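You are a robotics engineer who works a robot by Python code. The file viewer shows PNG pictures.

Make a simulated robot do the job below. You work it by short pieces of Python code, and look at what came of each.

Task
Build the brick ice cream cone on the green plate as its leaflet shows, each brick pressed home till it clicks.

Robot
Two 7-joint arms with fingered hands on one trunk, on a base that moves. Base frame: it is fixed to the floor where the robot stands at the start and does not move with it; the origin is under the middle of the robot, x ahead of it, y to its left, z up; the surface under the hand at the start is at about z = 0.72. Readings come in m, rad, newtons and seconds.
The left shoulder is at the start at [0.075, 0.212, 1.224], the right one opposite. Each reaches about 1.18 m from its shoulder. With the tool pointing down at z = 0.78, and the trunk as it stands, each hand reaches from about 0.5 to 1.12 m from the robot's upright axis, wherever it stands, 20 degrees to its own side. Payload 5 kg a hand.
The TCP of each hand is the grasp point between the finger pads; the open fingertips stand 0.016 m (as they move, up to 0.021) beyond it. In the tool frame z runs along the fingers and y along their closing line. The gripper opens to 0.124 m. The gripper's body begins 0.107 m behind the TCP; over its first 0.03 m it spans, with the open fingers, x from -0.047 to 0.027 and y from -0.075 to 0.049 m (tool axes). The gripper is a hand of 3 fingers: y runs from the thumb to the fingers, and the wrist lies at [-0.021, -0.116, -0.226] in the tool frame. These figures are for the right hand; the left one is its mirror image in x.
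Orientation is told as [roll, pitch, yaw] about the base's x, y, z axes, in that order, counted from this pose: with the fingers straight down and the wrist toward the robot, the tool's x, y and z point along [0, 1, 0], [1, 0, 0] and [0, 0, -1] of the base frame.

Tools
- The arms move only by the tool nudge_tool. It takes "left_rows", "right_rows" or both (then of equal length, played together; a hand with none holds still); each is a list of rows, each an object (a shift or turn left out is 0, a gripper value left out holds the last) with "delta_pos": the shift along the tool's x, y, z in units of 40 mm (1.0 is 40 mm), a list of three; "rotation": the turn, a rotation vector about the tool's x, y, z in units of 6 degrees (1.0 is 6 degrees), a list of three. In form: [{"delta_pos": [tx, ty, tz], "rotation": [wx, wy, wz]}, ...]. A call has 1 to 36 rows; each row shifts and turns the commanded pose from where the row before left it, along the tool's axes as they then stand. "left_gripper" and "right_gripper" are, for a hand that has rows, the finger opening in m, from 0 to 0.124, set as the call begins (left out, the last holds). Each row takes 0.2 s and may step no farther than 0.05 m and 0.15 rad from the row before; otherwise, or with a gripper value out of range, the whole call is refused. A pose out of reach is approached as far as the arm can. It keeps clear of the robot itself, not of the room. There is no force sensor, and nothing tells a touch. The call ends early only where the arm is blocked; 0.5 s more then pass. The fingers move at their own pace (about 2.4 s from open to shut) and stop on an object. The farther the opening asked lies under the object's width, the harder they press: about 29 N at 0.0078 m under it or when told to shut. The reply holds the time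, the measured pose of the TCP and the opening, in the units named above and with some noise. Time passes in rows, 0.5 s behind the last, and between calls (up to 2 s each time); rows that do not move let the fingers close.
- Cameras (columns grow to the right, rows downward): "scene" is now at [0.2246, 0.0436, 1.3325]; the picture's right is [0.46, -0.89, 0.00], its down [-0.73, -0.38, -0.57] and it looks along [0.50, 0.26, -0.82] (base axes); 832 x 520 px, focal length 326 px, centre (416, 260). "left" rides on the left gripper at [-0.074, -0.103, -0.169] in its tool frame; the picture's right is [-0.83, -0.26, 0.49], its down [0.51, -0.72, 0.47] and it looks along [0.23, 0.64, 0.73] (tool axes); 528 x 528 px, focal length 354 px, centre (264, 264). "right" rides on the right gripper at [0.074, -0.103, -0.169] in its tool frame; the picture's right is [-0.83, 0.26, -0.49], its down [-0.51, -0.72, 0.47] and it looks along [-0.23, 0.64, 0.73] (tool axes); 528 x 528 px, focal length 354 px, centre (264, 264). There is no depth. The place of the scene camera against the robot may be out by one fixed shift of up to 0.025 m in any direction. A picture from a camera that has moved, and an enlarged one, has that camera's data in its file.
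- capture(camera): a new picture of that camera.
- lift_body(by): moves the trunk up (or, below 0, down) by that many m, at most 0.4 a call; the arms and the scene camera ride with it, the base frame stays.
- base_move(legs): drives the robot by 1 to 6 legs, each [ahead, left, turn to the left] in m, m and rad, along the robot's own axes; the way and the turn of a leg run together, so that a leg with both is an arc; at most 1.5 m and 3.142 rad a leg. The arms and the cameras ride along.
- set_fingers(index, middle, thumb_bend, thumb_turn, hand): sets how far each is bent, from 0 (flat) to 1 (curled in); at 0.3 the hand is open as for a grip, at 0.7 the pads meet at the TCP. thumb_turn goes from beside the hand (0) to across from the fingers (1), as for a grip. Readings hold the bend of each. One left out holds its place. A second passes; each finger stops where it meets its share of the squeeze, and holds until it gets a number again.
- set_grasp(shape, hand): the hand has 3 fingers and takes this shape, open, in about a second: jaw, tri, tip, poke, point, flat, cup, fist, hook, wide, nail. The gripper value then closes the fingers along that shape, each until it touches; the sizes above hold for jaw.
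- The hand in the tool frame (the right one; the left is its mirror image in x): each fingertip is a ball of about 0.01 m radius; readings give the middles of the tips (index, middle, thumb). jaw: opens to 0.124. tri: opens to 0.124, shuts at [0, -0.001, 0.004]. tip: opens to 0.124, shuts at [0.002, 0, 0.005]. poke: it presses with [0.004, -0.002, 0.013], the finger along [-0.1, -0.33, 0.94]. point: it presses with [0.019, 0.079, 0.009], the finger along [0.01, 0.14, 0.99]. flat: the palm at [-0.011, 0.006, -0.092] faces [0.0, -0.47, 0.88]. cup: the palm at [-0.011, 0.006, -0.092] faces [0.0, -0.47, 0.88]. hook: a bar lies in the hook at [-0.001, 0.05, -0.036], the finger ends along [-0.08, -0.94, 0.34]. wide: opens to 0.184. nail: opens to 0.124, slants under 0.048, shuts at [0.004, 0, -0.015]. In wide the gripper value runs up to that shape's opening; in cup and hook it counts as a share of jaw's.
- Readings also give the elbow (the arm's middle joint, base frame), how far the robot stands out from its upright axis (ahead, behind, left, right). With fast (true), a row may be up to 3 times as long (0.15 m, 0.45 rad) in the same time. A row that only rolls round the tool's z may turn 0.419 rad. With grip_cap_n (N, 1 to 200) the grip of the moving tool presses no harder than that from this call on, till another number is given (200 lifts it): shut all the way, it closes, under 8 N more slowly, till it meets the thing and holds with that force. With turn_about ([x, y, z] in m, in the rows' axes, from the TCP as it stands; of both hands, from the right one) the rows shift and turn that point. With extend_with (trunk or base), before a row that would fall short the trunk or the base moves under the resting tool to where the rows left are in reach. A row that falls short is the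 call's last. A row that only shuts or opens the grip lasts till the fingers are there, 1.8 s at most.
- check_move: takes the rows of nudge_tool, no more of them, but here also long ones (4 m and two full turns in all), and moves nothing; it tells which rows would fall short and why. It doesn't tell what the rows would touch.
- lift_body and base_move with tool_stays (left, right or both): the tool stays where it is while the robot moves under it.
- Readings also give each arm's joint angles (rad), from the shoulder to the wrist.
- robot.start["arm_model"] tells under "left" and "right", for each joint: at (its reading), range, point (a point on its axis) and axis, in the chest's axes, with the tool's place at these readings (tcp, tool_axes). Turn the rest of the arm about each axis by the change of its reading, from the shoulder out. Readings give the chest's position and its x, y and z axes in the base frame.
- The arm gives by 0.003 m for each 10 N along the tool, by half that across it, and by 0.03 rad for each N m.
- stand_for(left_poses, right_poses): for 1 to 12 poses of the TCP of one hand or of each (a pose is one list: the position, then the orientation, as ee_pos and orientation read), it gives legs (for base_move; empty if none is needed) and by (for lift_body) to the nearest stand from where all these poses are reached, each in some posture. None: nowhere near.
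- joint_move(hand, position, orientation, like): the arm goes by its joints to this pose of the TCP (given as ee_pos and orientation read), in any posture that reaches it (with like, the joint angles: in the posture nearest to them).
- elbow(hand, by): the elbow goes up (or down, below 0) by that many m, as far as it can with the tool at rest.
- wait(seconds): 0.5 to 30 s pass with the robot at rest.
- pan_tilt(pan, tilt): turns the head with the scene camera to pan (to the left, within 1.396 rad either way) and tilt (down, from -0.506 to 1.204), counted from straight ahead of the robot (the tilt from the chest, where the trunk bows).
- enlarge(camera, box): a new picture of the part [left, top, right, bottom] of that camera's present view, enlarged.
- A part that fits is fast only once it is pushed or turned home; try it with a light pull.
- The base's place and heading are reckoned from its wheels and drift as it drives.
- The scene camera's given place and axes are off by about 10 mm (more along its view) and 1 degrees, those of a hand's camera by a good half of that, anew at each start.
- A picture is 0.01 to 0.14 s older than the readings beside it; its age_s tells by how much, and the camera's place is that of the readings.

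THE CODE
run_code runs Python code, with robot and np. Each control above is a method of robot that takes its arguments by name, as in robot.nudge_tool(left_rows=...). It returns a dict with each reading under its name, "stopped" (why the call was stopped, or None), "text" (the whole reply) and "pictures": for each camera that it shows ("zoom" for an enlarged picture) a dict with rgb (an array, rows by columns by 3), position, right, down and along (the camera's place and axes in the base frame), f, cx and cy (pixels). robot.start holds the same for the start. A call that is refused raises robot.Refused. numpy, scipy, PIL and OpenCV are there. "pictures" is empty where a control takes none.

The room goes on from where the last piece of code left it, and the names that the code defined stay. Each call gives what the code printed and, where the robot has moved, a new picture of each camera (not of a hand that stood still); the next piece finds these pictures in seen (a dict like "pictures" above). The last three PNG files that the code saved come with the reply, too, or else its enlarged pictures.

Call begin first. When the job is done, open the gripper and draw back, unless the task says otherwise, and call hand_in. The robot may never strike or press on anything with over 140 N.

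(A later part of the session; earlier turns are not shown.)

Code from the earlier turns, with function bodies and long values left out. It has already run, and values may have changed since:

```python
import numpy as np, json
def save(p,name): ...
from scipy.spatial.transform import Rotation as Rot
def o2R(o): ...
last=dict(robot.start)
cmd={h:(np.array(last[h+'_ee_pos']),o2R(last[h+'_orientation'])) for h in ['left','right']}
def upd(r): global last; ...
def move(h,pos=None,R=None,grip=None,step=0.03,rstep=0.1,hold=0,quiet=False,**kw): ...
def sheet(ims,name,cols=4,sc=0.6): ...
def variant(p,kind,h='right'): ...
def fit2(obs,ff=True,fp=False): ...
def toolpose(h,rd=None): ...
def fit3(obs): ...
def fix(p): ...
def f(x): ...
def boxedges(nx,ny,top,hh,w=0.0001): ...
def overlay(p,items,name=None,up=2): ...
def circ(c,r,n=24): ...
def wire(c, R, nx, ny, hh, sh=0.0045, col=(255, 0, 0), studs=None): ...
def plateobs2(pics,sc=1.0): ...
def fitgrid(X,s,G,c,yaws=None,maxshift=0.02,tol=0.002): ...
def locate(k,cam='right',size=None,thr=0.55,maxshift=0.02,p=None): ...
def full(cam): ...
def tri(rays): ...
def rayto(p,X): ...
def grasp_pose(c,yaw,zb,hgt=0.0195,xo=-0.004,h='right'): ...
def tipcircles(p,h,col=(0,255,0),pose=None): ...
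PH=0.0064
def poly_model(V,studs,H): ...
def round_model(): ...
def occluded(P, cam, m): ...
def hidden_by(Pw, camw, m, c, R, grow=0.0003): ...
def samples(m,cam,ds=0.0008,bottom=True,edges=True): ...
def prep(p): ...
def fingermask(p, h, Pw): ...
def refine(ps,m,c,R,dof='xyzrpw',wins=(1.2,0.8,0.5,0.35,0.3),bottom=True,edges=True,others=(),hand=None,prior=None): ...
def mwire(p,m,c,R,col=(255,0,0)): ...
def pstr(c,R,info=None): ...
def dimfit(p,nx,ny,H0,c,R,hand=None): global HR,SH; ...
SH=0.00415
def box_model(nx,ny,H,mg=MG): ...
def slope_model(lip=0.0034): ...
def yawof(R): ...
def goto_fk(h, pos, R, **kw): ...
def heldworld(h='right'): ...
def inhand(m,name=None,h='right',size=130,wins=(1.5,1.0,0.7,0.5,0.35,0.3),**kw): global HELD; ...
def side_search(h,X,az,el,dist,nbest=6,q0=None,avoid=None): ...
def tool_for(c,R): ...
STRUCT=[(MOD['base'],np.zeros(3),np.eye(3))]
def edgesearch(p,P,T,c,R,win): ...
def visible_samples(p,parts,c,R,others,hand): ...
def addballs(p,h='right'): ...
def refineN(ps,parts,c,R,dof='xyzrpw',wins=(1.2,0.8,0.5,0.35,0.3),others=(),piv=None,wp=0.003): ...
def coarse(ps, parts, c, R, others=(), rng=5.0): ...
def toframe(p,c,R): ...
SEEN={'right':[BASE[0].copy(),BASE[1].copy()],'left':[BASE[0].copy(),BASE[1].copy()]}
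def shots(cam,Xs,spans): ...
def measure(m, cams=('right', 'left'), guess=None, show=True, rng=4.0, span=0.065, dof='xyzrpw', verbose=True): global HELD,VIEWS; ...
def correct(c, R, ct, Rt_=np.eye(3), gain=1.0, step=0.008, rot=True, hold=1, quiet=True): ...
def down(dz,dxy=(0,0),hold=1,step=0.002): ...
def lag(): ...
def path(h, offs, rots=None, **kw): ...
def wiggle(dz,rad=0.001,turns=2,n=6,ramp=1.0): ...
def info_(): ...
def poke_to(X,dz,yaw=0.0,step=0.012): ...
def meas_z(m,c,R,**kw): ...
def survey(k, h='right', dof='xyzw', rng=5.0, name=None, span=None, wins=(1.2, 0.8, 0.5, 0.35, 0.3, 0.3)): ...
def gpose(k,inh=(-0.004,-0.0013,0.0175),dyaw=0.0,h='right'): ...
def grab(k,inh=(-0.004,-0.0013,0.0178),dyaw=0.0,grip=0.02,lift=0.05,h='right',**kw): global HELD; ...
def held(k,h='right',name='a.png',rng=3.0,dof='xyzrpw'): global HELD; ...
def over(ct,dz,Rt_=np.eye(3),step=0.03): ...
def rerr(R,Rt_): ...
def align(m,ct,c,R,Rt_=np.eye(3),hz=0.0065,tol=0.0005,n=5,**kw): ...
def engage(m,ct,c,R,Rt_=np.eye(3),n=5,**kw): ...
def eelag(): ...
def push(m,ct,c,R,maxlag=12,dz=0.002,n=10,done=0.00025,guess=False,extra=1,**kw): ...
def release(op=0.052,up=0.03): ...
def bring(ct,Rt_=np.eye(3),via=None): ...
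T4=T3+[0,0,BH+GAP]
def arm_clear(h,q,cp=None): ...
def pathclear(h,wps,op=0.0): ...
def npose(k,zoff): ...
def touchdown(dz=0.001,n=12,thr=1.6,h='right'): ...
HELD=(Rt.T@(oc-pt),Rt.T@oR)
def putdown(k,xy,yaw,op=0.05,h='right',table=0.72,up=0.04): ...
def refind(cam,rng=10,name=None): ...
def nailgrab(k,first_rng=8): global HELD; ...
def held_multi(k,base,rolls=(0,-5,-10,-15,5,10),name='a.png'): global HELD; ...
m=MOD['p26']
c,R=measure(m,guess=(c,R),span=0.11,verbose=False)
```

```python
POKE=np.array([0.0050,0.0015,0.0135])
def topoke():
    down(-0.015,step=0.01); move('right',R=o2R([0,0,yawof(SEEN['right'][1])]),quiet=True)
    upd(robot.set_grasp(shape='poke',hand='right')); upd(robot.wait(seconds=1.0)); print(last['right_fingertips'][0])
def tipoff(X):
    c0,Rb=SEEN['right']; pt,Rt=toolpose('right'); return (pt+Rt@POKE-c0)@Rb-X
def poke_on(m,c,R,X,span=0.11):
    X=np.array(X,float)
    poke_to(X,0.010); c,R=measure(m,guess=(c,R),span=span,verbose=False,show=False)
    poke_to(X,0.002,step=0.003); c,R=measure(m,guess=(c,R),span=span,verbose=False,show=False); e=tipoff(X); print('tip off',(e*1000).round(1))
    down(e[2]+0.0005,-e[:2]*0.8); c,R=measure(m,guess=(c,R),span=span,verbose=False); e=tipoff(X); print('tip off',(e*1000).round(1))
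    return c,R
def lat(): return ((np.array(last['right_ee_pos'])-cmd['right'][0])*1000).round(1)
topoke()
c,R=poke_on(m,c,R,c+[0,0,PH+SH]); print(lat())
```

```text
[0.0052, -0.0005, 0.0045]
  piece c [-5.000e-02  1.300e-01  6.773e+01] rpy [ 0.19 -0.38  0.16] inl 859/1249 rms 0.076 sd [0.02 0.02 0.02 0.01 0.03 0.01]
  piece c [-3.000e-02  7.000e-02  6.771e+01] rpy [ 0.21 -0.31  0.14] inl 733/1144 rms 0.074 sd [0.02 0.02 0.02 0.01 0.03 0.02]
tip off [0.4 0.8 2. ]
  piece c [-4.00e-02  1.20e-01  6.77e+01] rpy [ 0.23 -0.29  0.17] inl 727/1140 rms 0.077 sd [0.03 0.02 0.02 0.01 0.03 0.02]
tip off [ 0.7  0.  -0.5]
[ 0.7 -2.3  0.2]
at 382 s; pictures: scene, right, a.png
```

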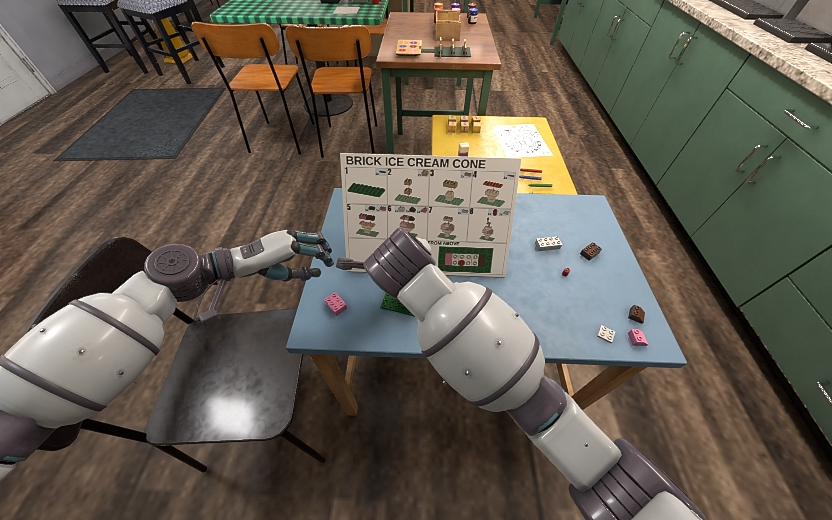

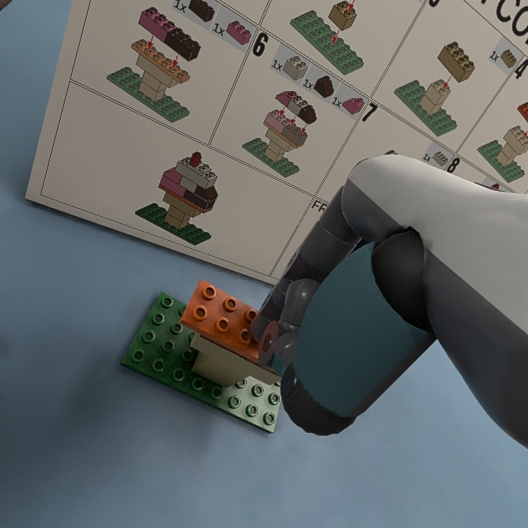

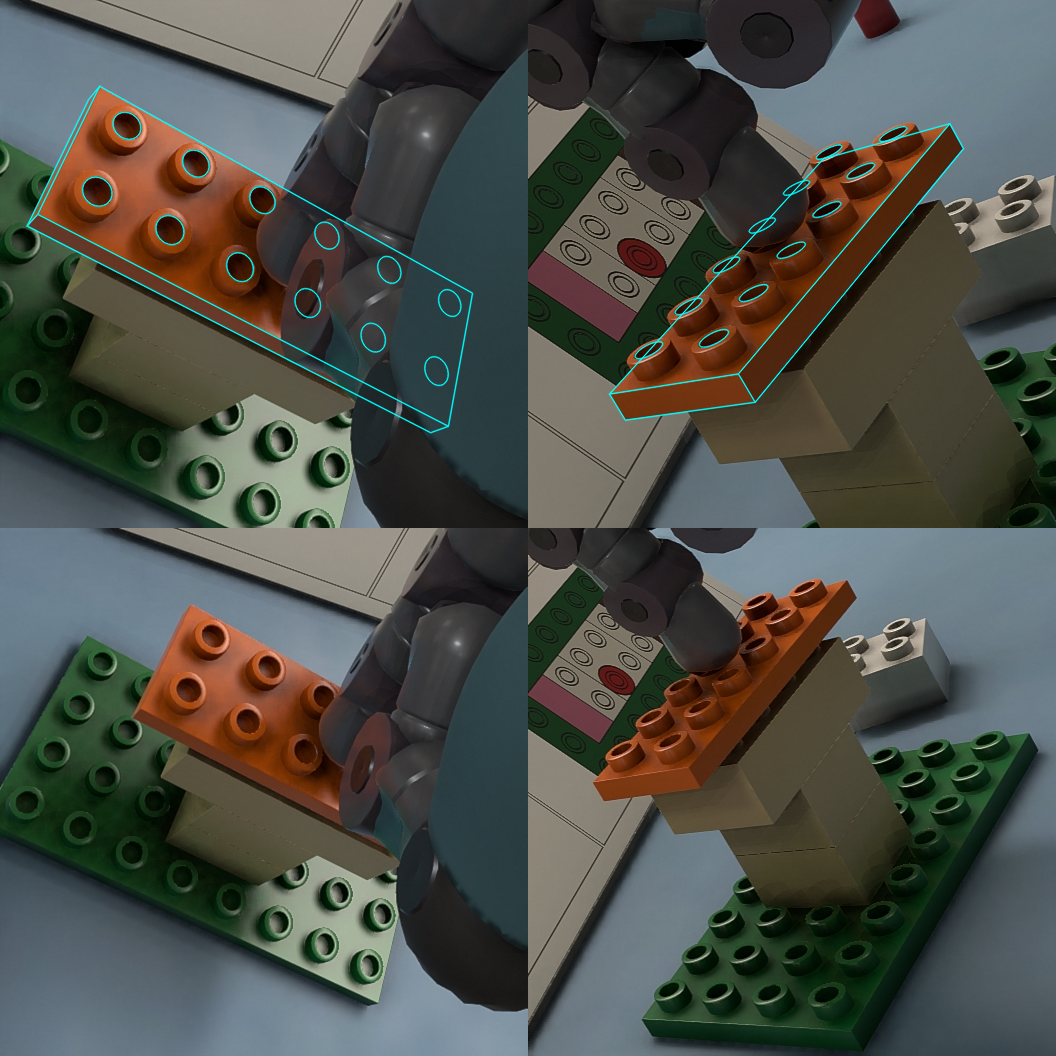

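```python
def track(m,c,R,ct,Rt_=np.eye(3),span=0.11,show=True,cams=('right','left')):
    c1,R1=measure(m,guess=(c,R),span=span,verbose=False,show=False,cams=cams,quietp=True) if False else (None,None)
    views=[]
    for cam in cams:
        c0,R0_=SEEN[cam]; top=c0+R0_@(c+[0,0,m['H']*0.5]); mid=c0+R0_@np.array([0,0,max(0.005,c[2]*0.5)])
        ps=shots(cam,[mid,top],[max(0.15,c[2]*1.1+0.06),span]); oth=[(m,c0+R0_@c,R0_@R)]
        c1=coarse(ps,STRUCT,c0,R0_,oth,4.0); c1,R1,info=refineN(ps,STRUCT,c1,R0_,others=oth,wins=(1.0,0.7,0.5,0.35,0.3,0.3))
        SEEN[cam]=[c1,R1]; views.append([toframe(p,c1,R1) for p in ps]); SINFO[cam]=info
    parts=[(m,np.zeros(3),np.eye(3))]; best=None
    cands=[(c,R)]+[(np.r_[ct[:2],z],Rt_) for z in np.arange(ct[2],c[2]-0.0004,0.0011)]
    for c_,R_ in cands:
        o=refineN([v[1] for v in views],parts,c_,R_,others=STRUCT,wins=(1.0,0.7,0.5,0.35,0.3))
        if best is None or o[2]['inl']>best[2]['inl']: best=o
    c,R,info=best; global VIEWS; VIEWS=views
    if show: sheet([overlay(v[1],[mwire(v[1],m,c,R,(0,255,255))],up=1) for v in views]+[v[0]['rgb'] for v in views],'a.png',len(views),1)
    print('  d',((c-ct)*1000).round(2),'rot',rerr(R,Rt_).round(2),'inl %d/%d'%(info['inl'],info['n']),'| build',[(SINFO[k]['inl'],np.degrees(Rot.from_matrix(SEEN[k][1]).as_euler('xyz')).round(1).tolist()) for k in cams],(SEEN[cams[0]][0]*1000).round(1),'| lag',lat())
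    return c,R
SINFO={}
def press(m,ct,c,R,Rt_=np.eye(3),maxlag=14,dz=0.002,n=12,done=0.0003,extra=2,**kw):
    k=0
    for i in range(n):
        if eelag()>maxlag: print('lag limit'); break
        down(dz); c,R=track(m,c,R,ct,Rt_,**kw)
        if last['stopped']: print(last['stopped']); break
        if c[2]-ct[2]<done and np.abs(rerr(R,Rt_)[:2]).max()<0.45:
            k+=1
            if k>extra: break
    return c,R
down(0.002,(-0.0005,0)); c,R=press(m,T4,c,R,maxlag=13)
```

```text
d [-0.08  0.07  3.27] rot [0.13 0.09 0.1 ] inl 714/1119 | build [(1474, [-0.6, -0.2, -4.6]), (1285, [-0.3, -0.3, -3.9])] [481.7 446.1 718.4] | lag [-0.2 -1.2  1.9]
  d [-0.07  0.15  3.15] rot [0.02 0.5  0.22] inl 685/1115 | build [(1520, [-0.6, -0.1, -4.5]), (1277, [-0.4, -0.3, -3.9])] [481.4 446.9 719.3] | lag [ 0.1 -1.2  3.7]
  d [-0.12  0.18  3.07] rot [-0.08  0.98  0.21] inl 681/1113 | build [(1439, [-0.5, -0.2, -4.7]), (1266, [-0.4, -0.3, -3.9])] [482.3 446.5 720.6] | lag [ 0.9 -2.7  7. ]
  d [-0.11  0.14  3.03] rot [-0.15  1.    0.15] inl 702/1119 | build [(1501, [-0.5, -0.3, -4.7]), (1256, [-0.4, -0.3, -3.9])] [482.1 446.9 720.8] | lag [ 0.4 -2.4  9.1]
  d [-0.18  0.15  2.17] rot [-1.14  4.07  0.14] inl 681/1102 | build [(1495, [-0.5, -0.2, -4.7]), (1244, [-0.4, -0.3, -3.9])] [481.5 446.5 719.2] | lag [ 0.8 -1.8  9.8]
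  d [-0.23  0.14  1.92] rot [-1.34  4.96  0.11] inl 665/1103 | build [(1458, [-0.5, -0.3, -4.7]), (1252, [-0.4, -0.3, -3.9])] [482.3 446.3 720. ] | lag [ 0.6 -1.6 11.4]
  d [-0.15  0.15  0.77] rot [0.06 3.98 0.16] inl 682/1102 | build [(1471, [-0.5, -0.1, -4.7]), (1255, [-0.4, -0.3, -3.9])] [480.5 446.2 718.8] | lag [ 0.7 -1.6 12.4]
  d [-0.2  0.1  0.8] rot [0.03 3.92 0.1 ] inl 661/1100 | build [(1467, [-0.6, -0.2, -4.7]), (1299, [-0.4, -0.3, -3.9])] [481.  446.2 719. ] | lag [ 0.4 -1.5 14.4]
lag limit
at 390 s; pictures: scene, right, a.png
```

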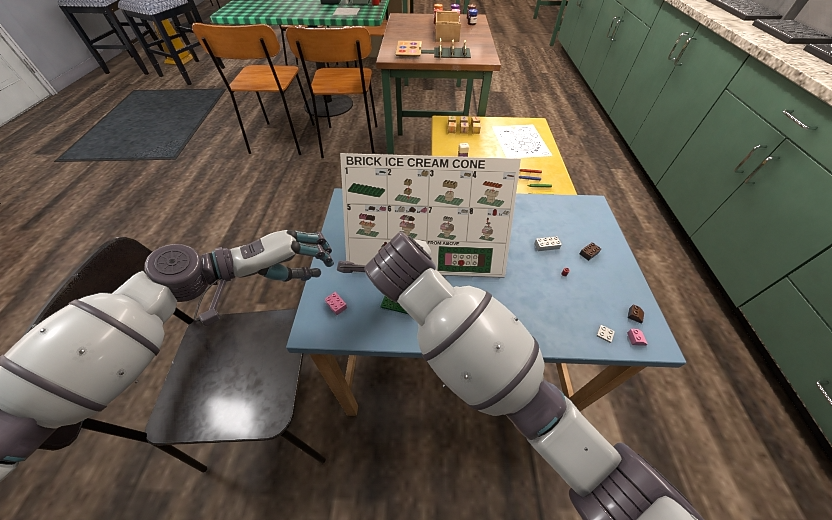

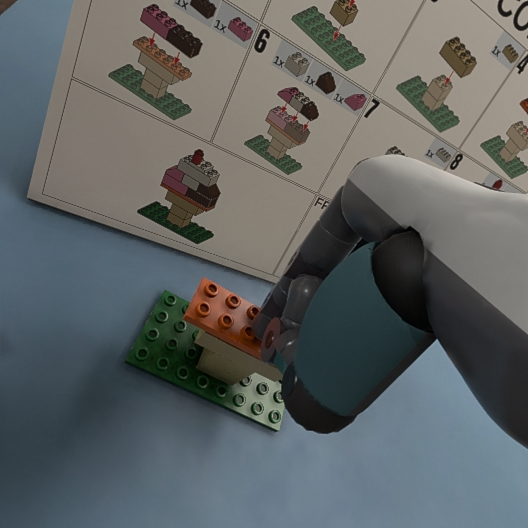

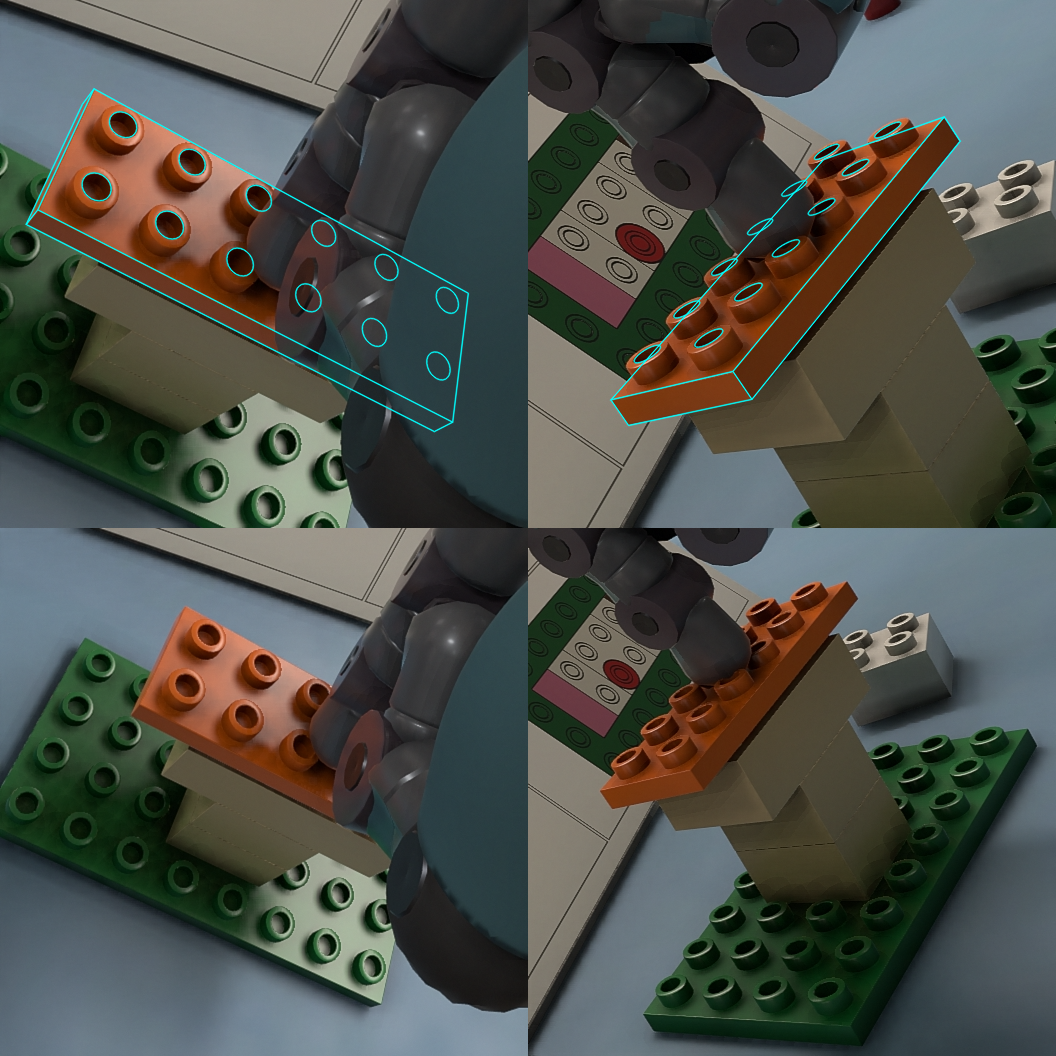

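```python
def unpress(up=0.008):
    down(-(eelag()/1000+up),step=0.004)
unpress(); c,R=track(m,c,R,T4)
X=T4+[-0.007,0,PH+SH+0.001]
poke_to(X,0.003,step=0.004); c,R=track(m,c,R,T4,show=False); e=tipoff(X); print(e*1000)
down(e[2]+0.001,-e[:2]*0.8); print(tipoff(X)*1000)
c,R=press(m,T4,c,R,maxlag=13)
```

```text
d [ 1.41 -0.21 -0.04] rot [-0.23  2.61  2.11] inl 340/1093 | build [(339, [-0.7, -1.1, -4.7]), (496, [-0.1, 1.2, -3.9])] [485.2 443.9 722.2] | lag [-0.3 -0.6  0.4]
  d [ 0.07 -0.05  0.62] rot [0.06 3.75 0.13] inl 670/1082 | build [(1428, [-0.5, -0.5, -2.5]), (1218, [-0.3, -0.3, -1.6])] [490.8 442.2 720.1] | lag [ 1.3 -1.9  0.5]
[-5.1936561   2.04646841  6.51011291]
[-2.94924821  1.08305531  0.1227355 ]
  d [-0.13  0.1   0.73] rot [0.07 3.62 0.17] inl 653/1060 | build [(1392, [-0.4, -0.2, -2.3]), (1246, [-0.3, -0.4, -1.6])] [488.3 443.6 720.6] | lag [-0.  -2.5  6.1]
  d [0.03 0.07 0.3 ] rot [0.05 0.11 0.08] inl 613/1068 | build [(1380, [-0.6, -0.5, -2.4]), (1242, [-0.3, -0.5, -1.6])] [488.7 442.9 721.2] | lag [-0.  -1.7  5. ]
  d [-0.03  0.06  0.06] rot [-0.01 -0.96  0.13] inl 667/1067 | build [(1431, [-0.5, -0.3, -2.3]), (1287, [-0.3, -0.4, -1.5])] [488.1 442.9 720.8] | lag [-0.2 -1.5  6.7]
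  d [-0.87  0.21  1.06] rot [-0.09 -2.1  -0.15] inl 503/1071 | build [(1164, [-0.6, -0.2, -2.2]), (906, [-0.5, -1.5, -1.9])] [488.2 444.4 720.4] | lag [ 1.  -1.9  8. ]
  d [-0.23  0.08  0.2 ] rot [-0.03 -1.23  0.14] inl 653/1056 | build [(1297, [-0.5, -0.6, -2.2]), (1184, [-0.3, -0.5, -1.6])] [488.4 444.6 720.5] | lag [ 0.5 -1.5  9.6]
  d [0.08 0.16 0.08] rot [-0.06 -0.96 -0.11] inl 578/1053 | build [(1328, [-0.5, -0.6, -2.2]), (1304, [-0.3, -0.2, -1.7])] [489.1 445.8 718.9] | lag [-0.1 -0.5 12.4]
  d [-0.12  0.22  0.1 ] rot [-0.02 -0.93  0.1 ] inl 633/1069 | build [(1393, [-0.4, -0.2, -2.2]), (1282, [-0.3, -0.3, -1.6])] [488.7 446.1 718.8] | lag [ 1.  -1.7 14.7]
lag limit
at 402 s; pictures: scene, right, a.png
```

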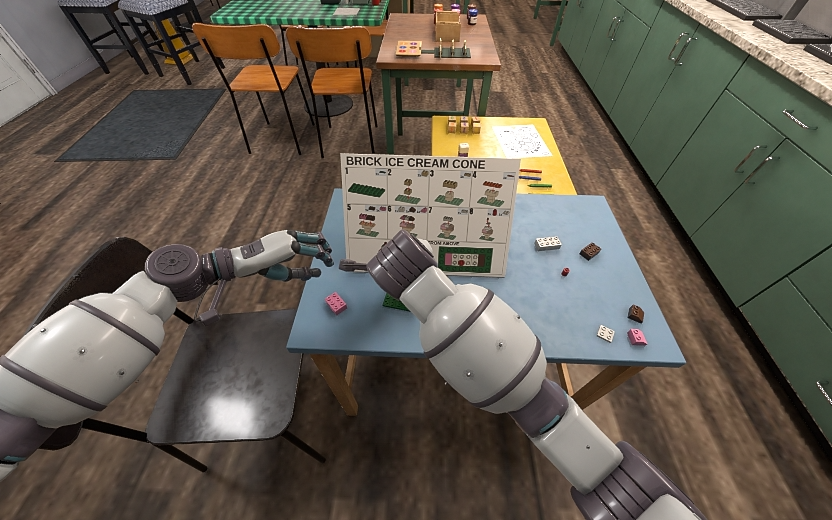

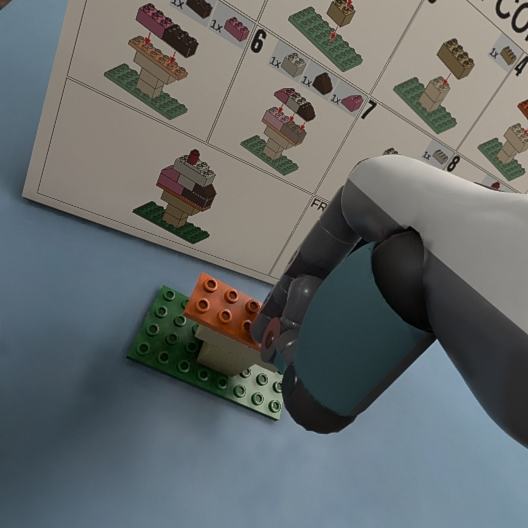

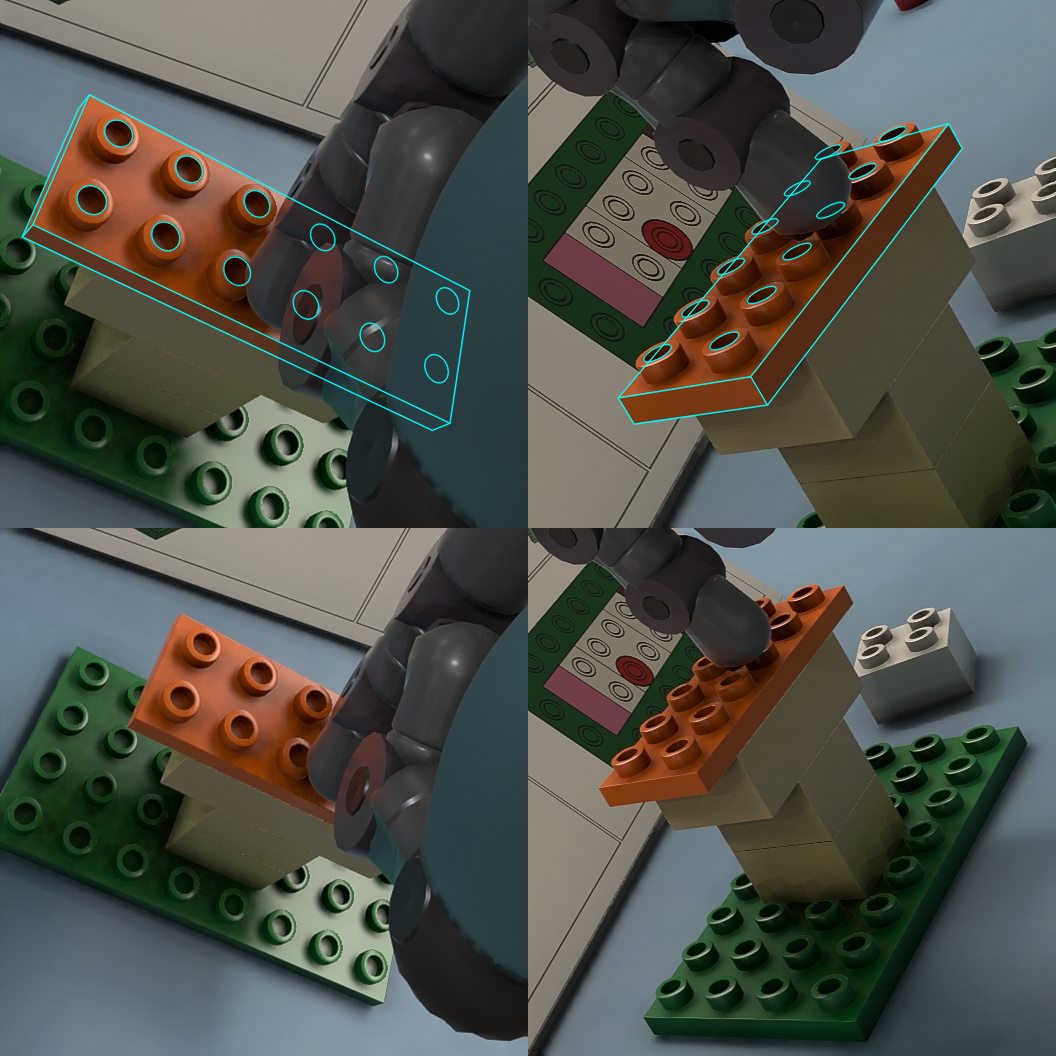

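```python
for i in range(7):
    down(-0.003,step=0.0015); c,R=track(m,c,R,T4); print('    tip',(tipoff(T4+[0,0,PH+SH])*1000).round(1),last['right_fingertips'][0])
save(VIEWS[1][1],'b.png')
```

```text
d [0.   0.13 0.07] rot [-0.02 -0.93  0.06] inl 645/1070 | build [(1325, [-0.5, -0.3, -2.3]), (1289, [-0.3, -0.4, -1.6])] [489.  445.6 718.9] | lag [ 0.8 -1.6 11.9]
    tip [-6.7 -0.6  0.1] [0.0046, -0.0012, 0.003]
  d [-0.08  0.05 -0.03] rot [ 0.11  0.21 -0.02] inl 278/1049 | build [(1178, [-0.6, -0.0, -2.3]), (886, [-0.3, -0.4, -1.6])] [488.  443.7 718.6] | lag [-0.2 -3.2  8.5]
    tip [-5.9 -1.6 -1. ] [0.0052, -0.0052, 0.0013]
  d [-0.04 -0.01  0.03] rot [-0.01 -0.96  0.08] inl 682/1055 | build [(1404, [-0.5, -0.2, -2.2]), (1247, [-0.3, -0.3, -1.5])] [487.6 444.9 719.1] | lag [-0.5 -1.2  7. ]
    tip [-8.1 -0.7 -0.6] [0.0045, -0.0024, 0.0028]
  d [ 0.08 -0.04  0.06] rot [ 0.02 -0.88  0.02] inl 690/1066 | build [(1336, [-0.5, -0.4, -2.3]), (1135, [-0.3, -0.5, -1.4])] [490.8 443.4 719.3] | lag [-0.7 -0.9  4.2]
    tip [-9.7 -0.2  0.8] [0.0035, 0.0011, 0.0043]
  d [ 0.08 -0.05  0.06] rot [-0.03 -0.88  0.05] inl 674/1050 | build [(1316, [-0.6, -0.3, -2.1]), (1160, [-0.3, -0.5, -1.2])] [493.9 442.2 719.7] | lag [-1.6 -2.2  0.5]
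    tip [-11.7  -0.    1.2] [0.0035, 0.0011, 0.0043]
  d [-0.02 -0.01  0.02] rot [-0.01 -1.    0.11] inl 696/1052 | build [(1438, [-0.6, -0.2, -2.1]), (1282, [-0.2, -0.3, -1.2])] [493.4 443.1 719.1] | lag [ 0.3 -1.3  0.1]
    tip [-12.2  -0.4   3.7] [0.0035, 0.0011, 0.0043]
  d [ 0.06 -0.06 -0.  ] rot [ 0.02 -0.89  0.08] inl 662/1101 | build [(1370, [-0.6, -0.4, -2.1]), (1308, [-0.3, -0.3, -1.4])] [494.  442.5 720. ] | lag [-0.4 -1.2  1.2]
    tip [-11.6  -0.2   6.3] [0.0035, 0.0011, 0.0043]
at 410 s; pictures: scene, right, a.png, b.png
```

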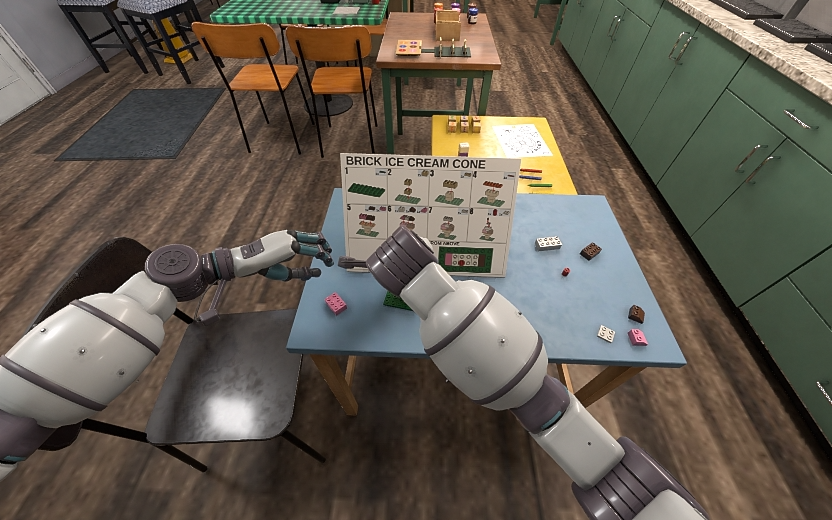

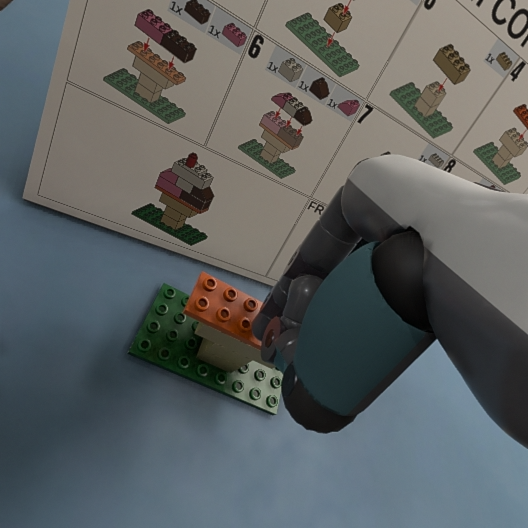

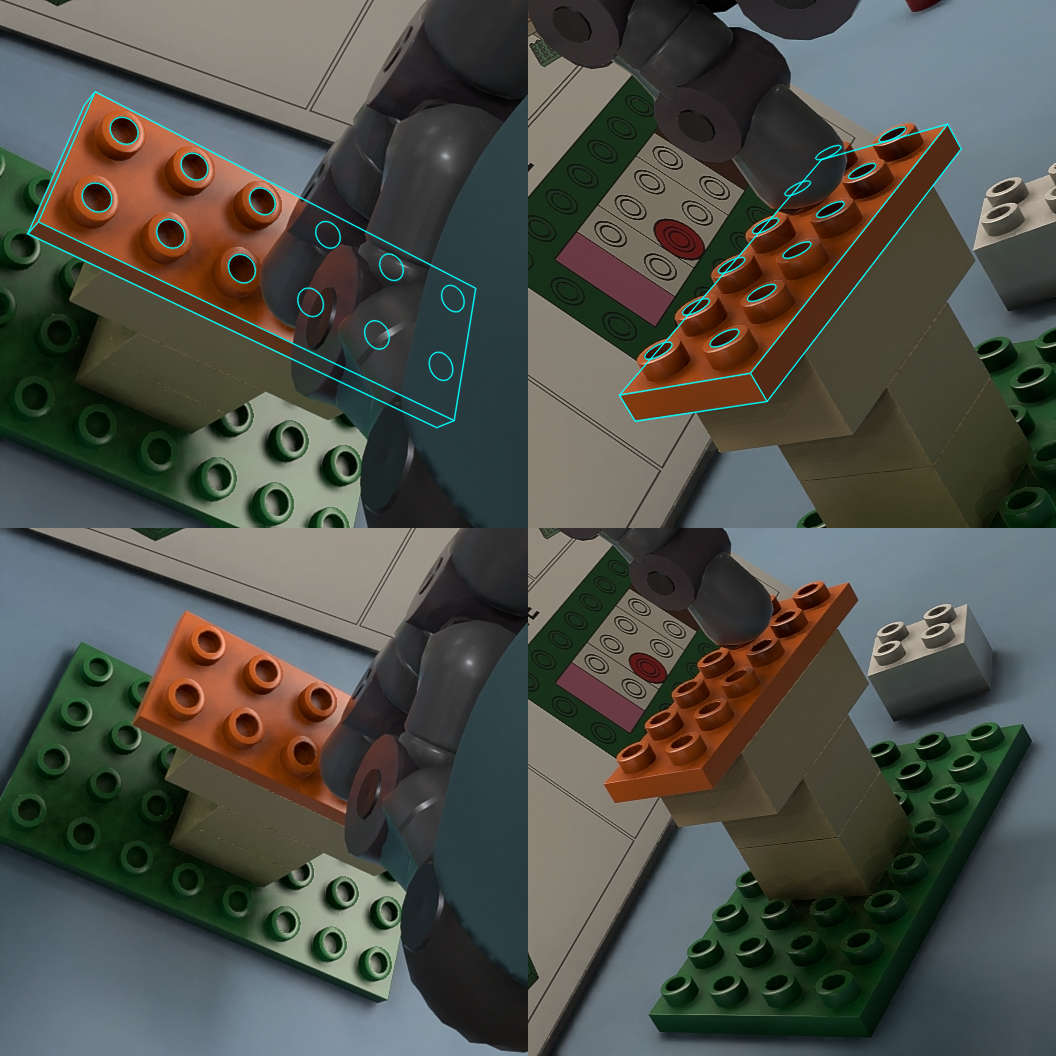

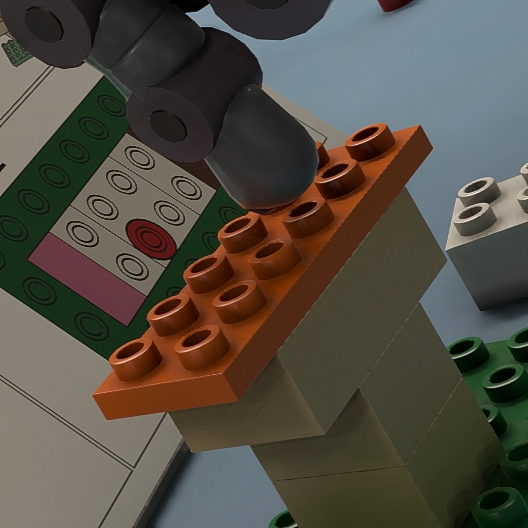

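```python
down(-0.035,step=0.01)
upd(robot.set_grasp(shape='jaw',hand='right')); move('right',grip=0.05,hold=3,grip_cap_n=200,quiet=True); print(last['right_fingertips'])
def edgegrip(m,c,R,ct,inh=(-0.001,-0.0016),above=0.0035,Rt_=np.eye(3),**kw):
    # fingers beside the piece with the ball centres a little above its top face
    v=np.array([inh[0],inh[1],m['H']+0.0045+above])
    def pose():
        c0,Rb=SEEN['right']; Rt=o2R([0,0,yawof(Rb)]); return c0+Rb@c-Rt@v,Rt
    pos,Rt=pose(); goto_fk('right',pos+[0,0,0.012],Rt,step=0.01,hold=1,quiet=True); c,R=track(m,c,R,ct,Rt_,show=False,**kw)
    for i in range(3):
        pos,Rt=pose(); pt,_=toolpose('right'); print('  hand off',((pt-pos)*1000).round(1))
        if np.abs(pt-pos).max()<0.0008: break
        goto_fk('right',pt+(pos-pt)*[0.8,0.8,1],Rt,step=0.004,hold=1,quiet=True); c,R=track(m,c,R,ct,Rt_,show=False,**kw)
    move('right',grip=0.015,hold=3,quiet=True); print(last['right_opening'],last['right_fingertips'])
    return track(m,c,R,ct,Rt_,**kw)
c,R=track(m,c,R,T4,show=False)
c,R=edgegrip(m,c,R,T4)
```

```text
[[0.0082, 0.0348, 0.0057], [-0.0157, 0.0351, 0.0047], [0.0, -0.0359, 0.003]]
  d [-0.09 -0.06 -0.02] rot [ 0.01 -1.09 -0.05] inl 902/1322 | build [(1211, [-0.6, -0.1, -2.0]), (1298, [-0.2, -0.3, -1.3])] [492.8 443.4 719.4] | lag [ 0.3 -1.8 -0. ]
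  d [ 0.01 -0.1  -0.01] rot [-0.05 -0.75 -0.01] inl 724/1108 | build [(969, [-0.5, -0.3, -2.0]), (1302, [-0.2, -0.3, -1.3])] [493.1 443.2 719.4] | lag [-0.8 -2.2  0.1]
  hand off [-1.7  0.1 13. ]
  d [-0.1  -0.01 -0.02] rot [ 0.03 -1.    0.04] inl 725/1048 | build [(1021, [-0.6, -0.2, -2.0]), (1199, [-0.2, -0.3, -1.3])] [493.  442.9 719.6] | lag [-0.8 -0.9  2.1]
  hand off [ 1.   0.3 -0.2]
  d [ 0.13 -0.08 -0.1 ] rot [ 0.04 -0.94  0.03] inl 666/1054 | build [(947, [-0.6, -0.5, -2.0]), (1214, [-0.2, -0.3, -1.3])] [493.8 443.  719.5] | lag [-0.3 -1.   2. ]
  hand off [ 0.6 -0.2 -0.1]
0.0232 [[0.0083, 0.0208, 0.0047], [-0.0155, 0.0212, 0.0045], [0.0005, -0.023, 0.0035]]
  d [-0.18  0.07  0.13] rot [ 0.01 -0.81  0.01] inl 558/861 | build [(1195, [-0.5, -0.2, -2.9]), (1172, [-0.3, -0.4, -2.2])] [492.8 443.  719.3] | lag [ 0.2 -1.6  3.6]
at 420 s; pictures: scene, right, a.png
```

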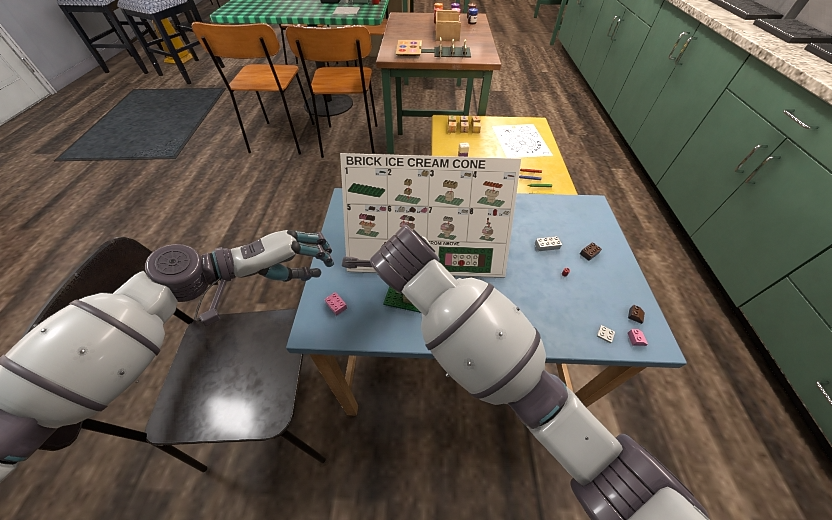

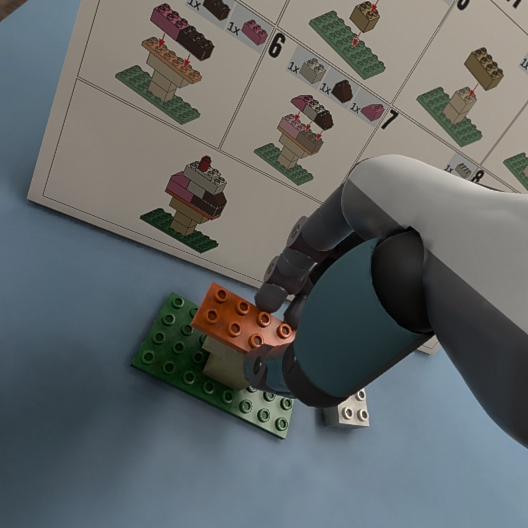

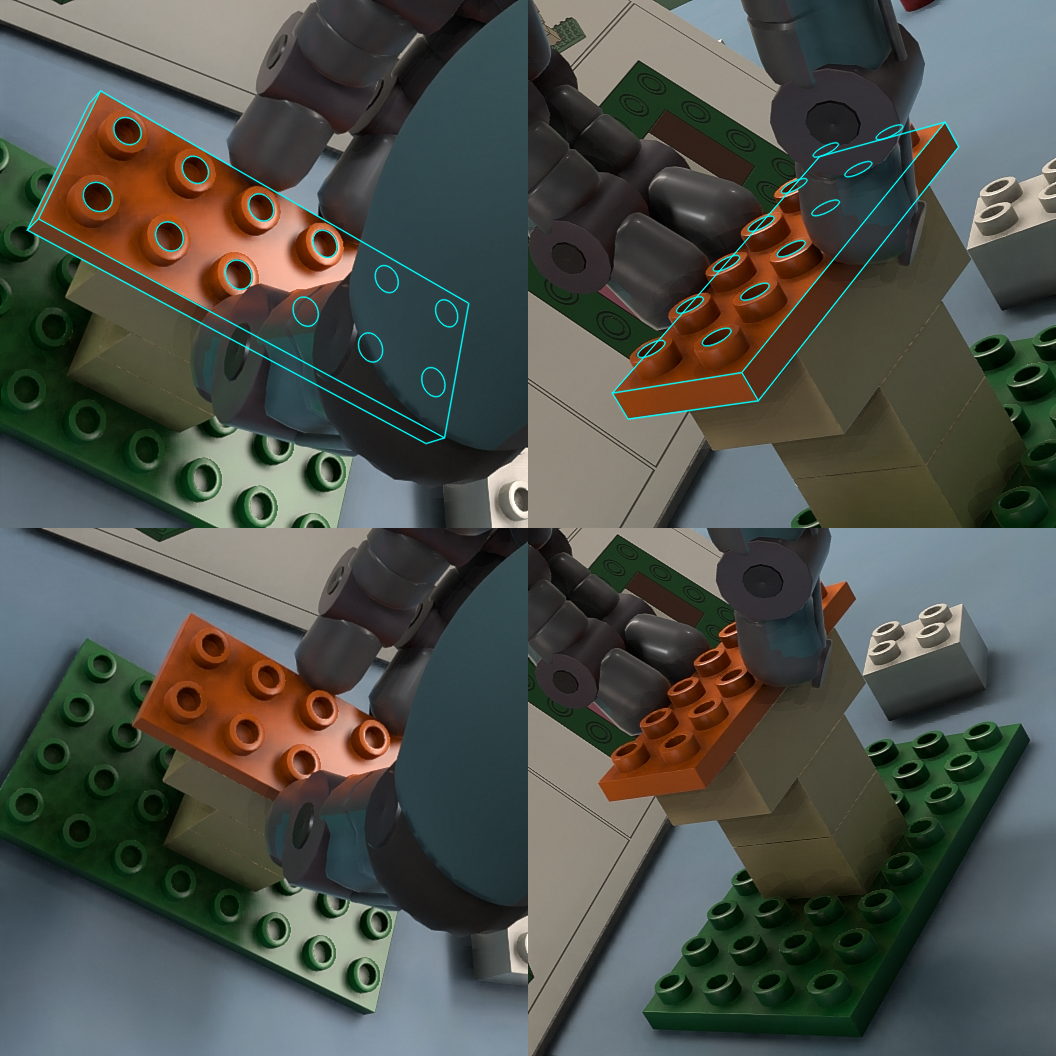

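```python
def intool(c):
    c0,Rb=SEEN['right']; pt,Rt=toolpose('right'); return (Rt.T@(c0+Rb@c-pt)*1000).round(1)
print(intool(c))
for i in range(7):
    down(0.002); c,R=track(m,c,R,T4); print('     in tool',intool(c),last['right_opening'])
    if eelag()>17 or last['stopped']: break
```

```text
[-0.9 -2.  16. ]
  d [-0.25  0.23  0.14] rot [-0.01 -0.78  0.  ] inl 560/863 | build [(1176, [-0.3, -0.3, -2.8]), (1217, [-0.3, -0.3, -2.2])] [492.3 443.8 720.4] | lag [ 0.4 -1.4  5.2]
     in tool [-1.  -2.3 15.5] 0.0232
  d [-0.22  0.16  0.1 ] rot [ 0.03 -0.88 -0.02] inl 548/879 | build [(1204, [-0.5, -0.3, -2.9]), (1232, [-0.3, -0.3, -2.3])] [491.9 442.6 719.4] | lag [-0.2 -2.3  7. ]
     in tool [-1.1 -2.2 15.1] 0.0233
  d [-0.03  0.15  0.08] rot [-0.06 -0.48  0.02] inl 522/875 | build [(1149, [-0.4, -0.5, -2.9]), (1246, [-0.2, -0.3, -2.2])] [492.3 442.6 720. ] | lag [ 0.5 -1.6  7.4]
     in tool [-1.1 -2.5 14.6] 0.0237
  d [-0.23  0.18  0.12] rot [ 0.   -0.74  0.03] inl 564/899 | build [(1165, [-0.5, -0.3, -2.8]), (1207, [-0.3, -0.3, -2.3])] [491.8 442.6 719.1] | lag [ 0.  -1.7  6.4]
     in tool [-0.9 -2.5 13. ] 0.0263
  d [-0.11  0.23  0.17] rot [ 0.01 -0.65  0.07] inl 567/899 | build [(1111, [-0.4, -0.4, -2.8]), (1137, [-0.3, -0.3, -2.2])] [491.9 443.6 720.3] | lag [ 0.3 -2.1  5.8]
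     in tool [-0.8 -2.6  9.5] 0.0253
  d [-0.2   0.25  0.1 ] rot [ 0.07 -0.8   0.07] inl 578/890 | build [(1194, [-0.4, -0.2, -2.8]), (1210, [-0.3, -0.3, -2.2])] [491.7 443.4 720. ] | lag [-1.2 -2.8  7.8]
     in tool [-1.2 -2.4  8.9] 0.0254
  d [-0.18  0.28  0.12] rot [ 0.04 -0.26  0.05] inl 538/903 | build [(1086, [-0.5, -0.3, -2.8]), (1138, [-0.3, -0.5, -2.2])] [492.1 442.4 719.7] | lag [-1.2 -2.8  9.4]
     in tool [-1.  -2.5  8.4] 0.0243
at 426 s; pictures: scene, right, a.png
```

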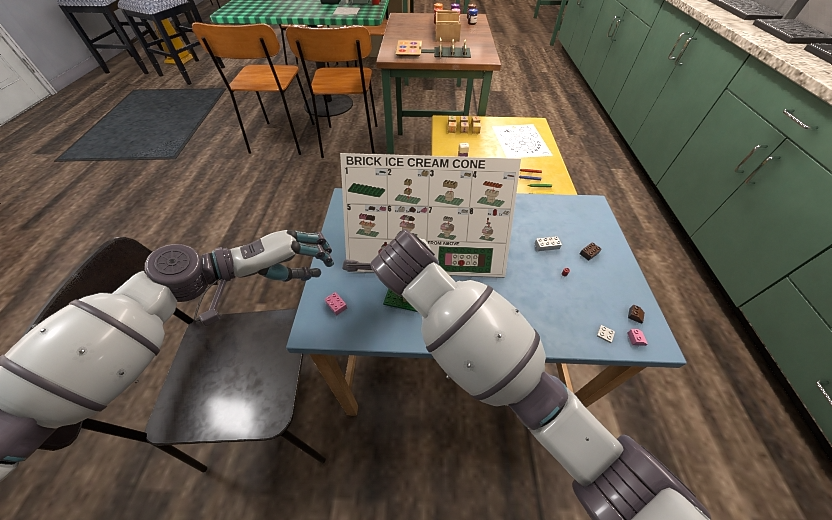

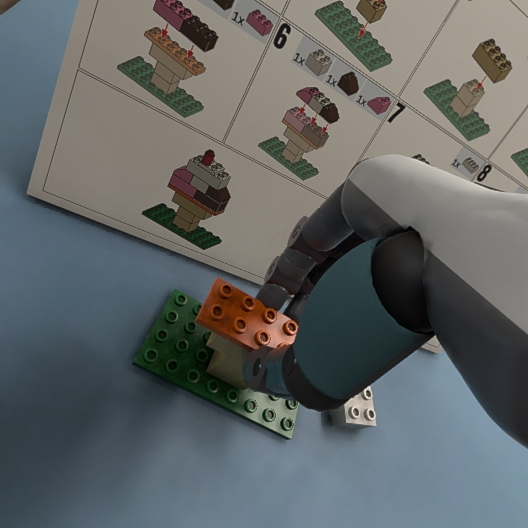

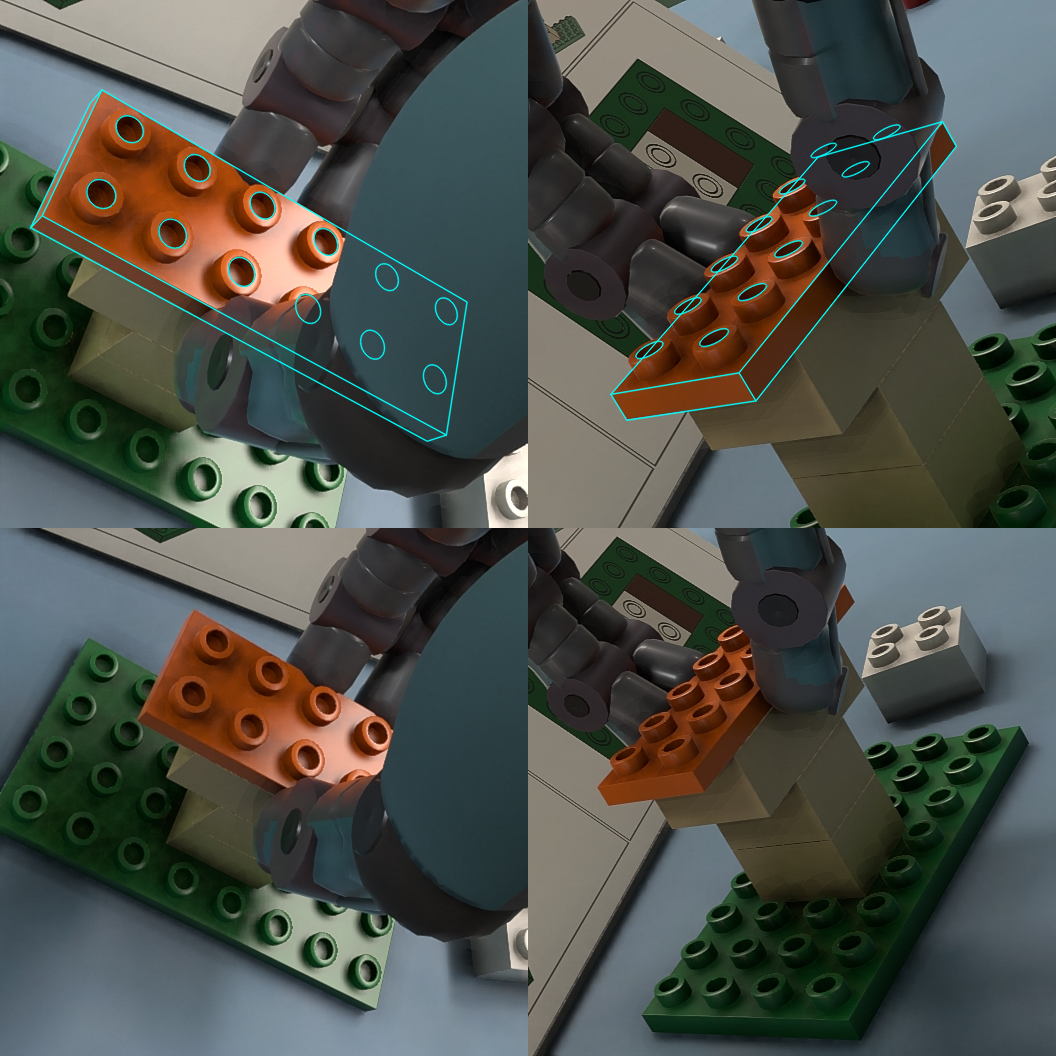

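```python
for i in range(2):
    down(0.0015); c,R=track(m,c,R,T4); print('     in tool',intool(c),last['right_opening'])
down(-(eelag()/1000+0.003),step=0.002); c,R=track(m,c,R,T4,show=False); print(intool(c))
for k in SEEN: SEEN[k][0]=SEEN[k][0]+[-0.0125,0.002,0]
move('right',cmd['right'][0]+[-0.0125,0.002,0],step=0.003,hold=1); c,R=track(m,c,R,T4); print(intool(c))
```

```text
d [-0.28  0.31  0.09] rot [ 0.07 -0.32  0.07] inl 560/900 | build [(1173, [-0.4, -0.2, -2.9]), (1146, [-0.3, -0.4, -2.2])] [492.5 441.9 718.3] | lag [-0.5 -0.7 10.9]
     in tool [-1.3 -2.4  8. ] 0.0243
  d [-0.28  0.29 -0.01] rot [-0.05  0.18  0.04] inl 544/886 | build [(1149, [-0.3, -0.3, -2.8]), (1098, [-0.3, -0.4, -2.2])] [492.7 443.9 719.6] | lag [ 0.1 -2.1 11.8]
     in tool [-1.4 -2.5  7.4] 0.0243
  d [-0.18  0.04 -0.16] rot [-0.05  0.2   0.06] inl 555/905 | build [(1161, [-0.1, 1.0, -2.5]), (1295, [0.1, 0.8, -1.9])] [489.  443.6 720. ] | lag [ 0.2 -1.2 -0.3]
[-0.9 -2.3  9.2]
right t=430.1 pos [0.4797 0.446  0.7952] ori(deg) [ 0.11 -0.11 -1.95] open 0.0227 | err mm [-1.9 -2.2  0. ] deg [-0.01 -0.1   0.13] stopped None
  d [-0.01 -0.04 -0.27] rot [0.02 0.04 0.04] inl 559/895 | build [(1125, [0.2, 0.6, -2.9]), (1319, [0.5, 0.7, -2.2])] [478.  445.3 721.5] | lag [-1.9 -2.2  0. ]
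[-1.2 -2.4  9.1]
at 430 s; pictures: scene, right, a.png
```

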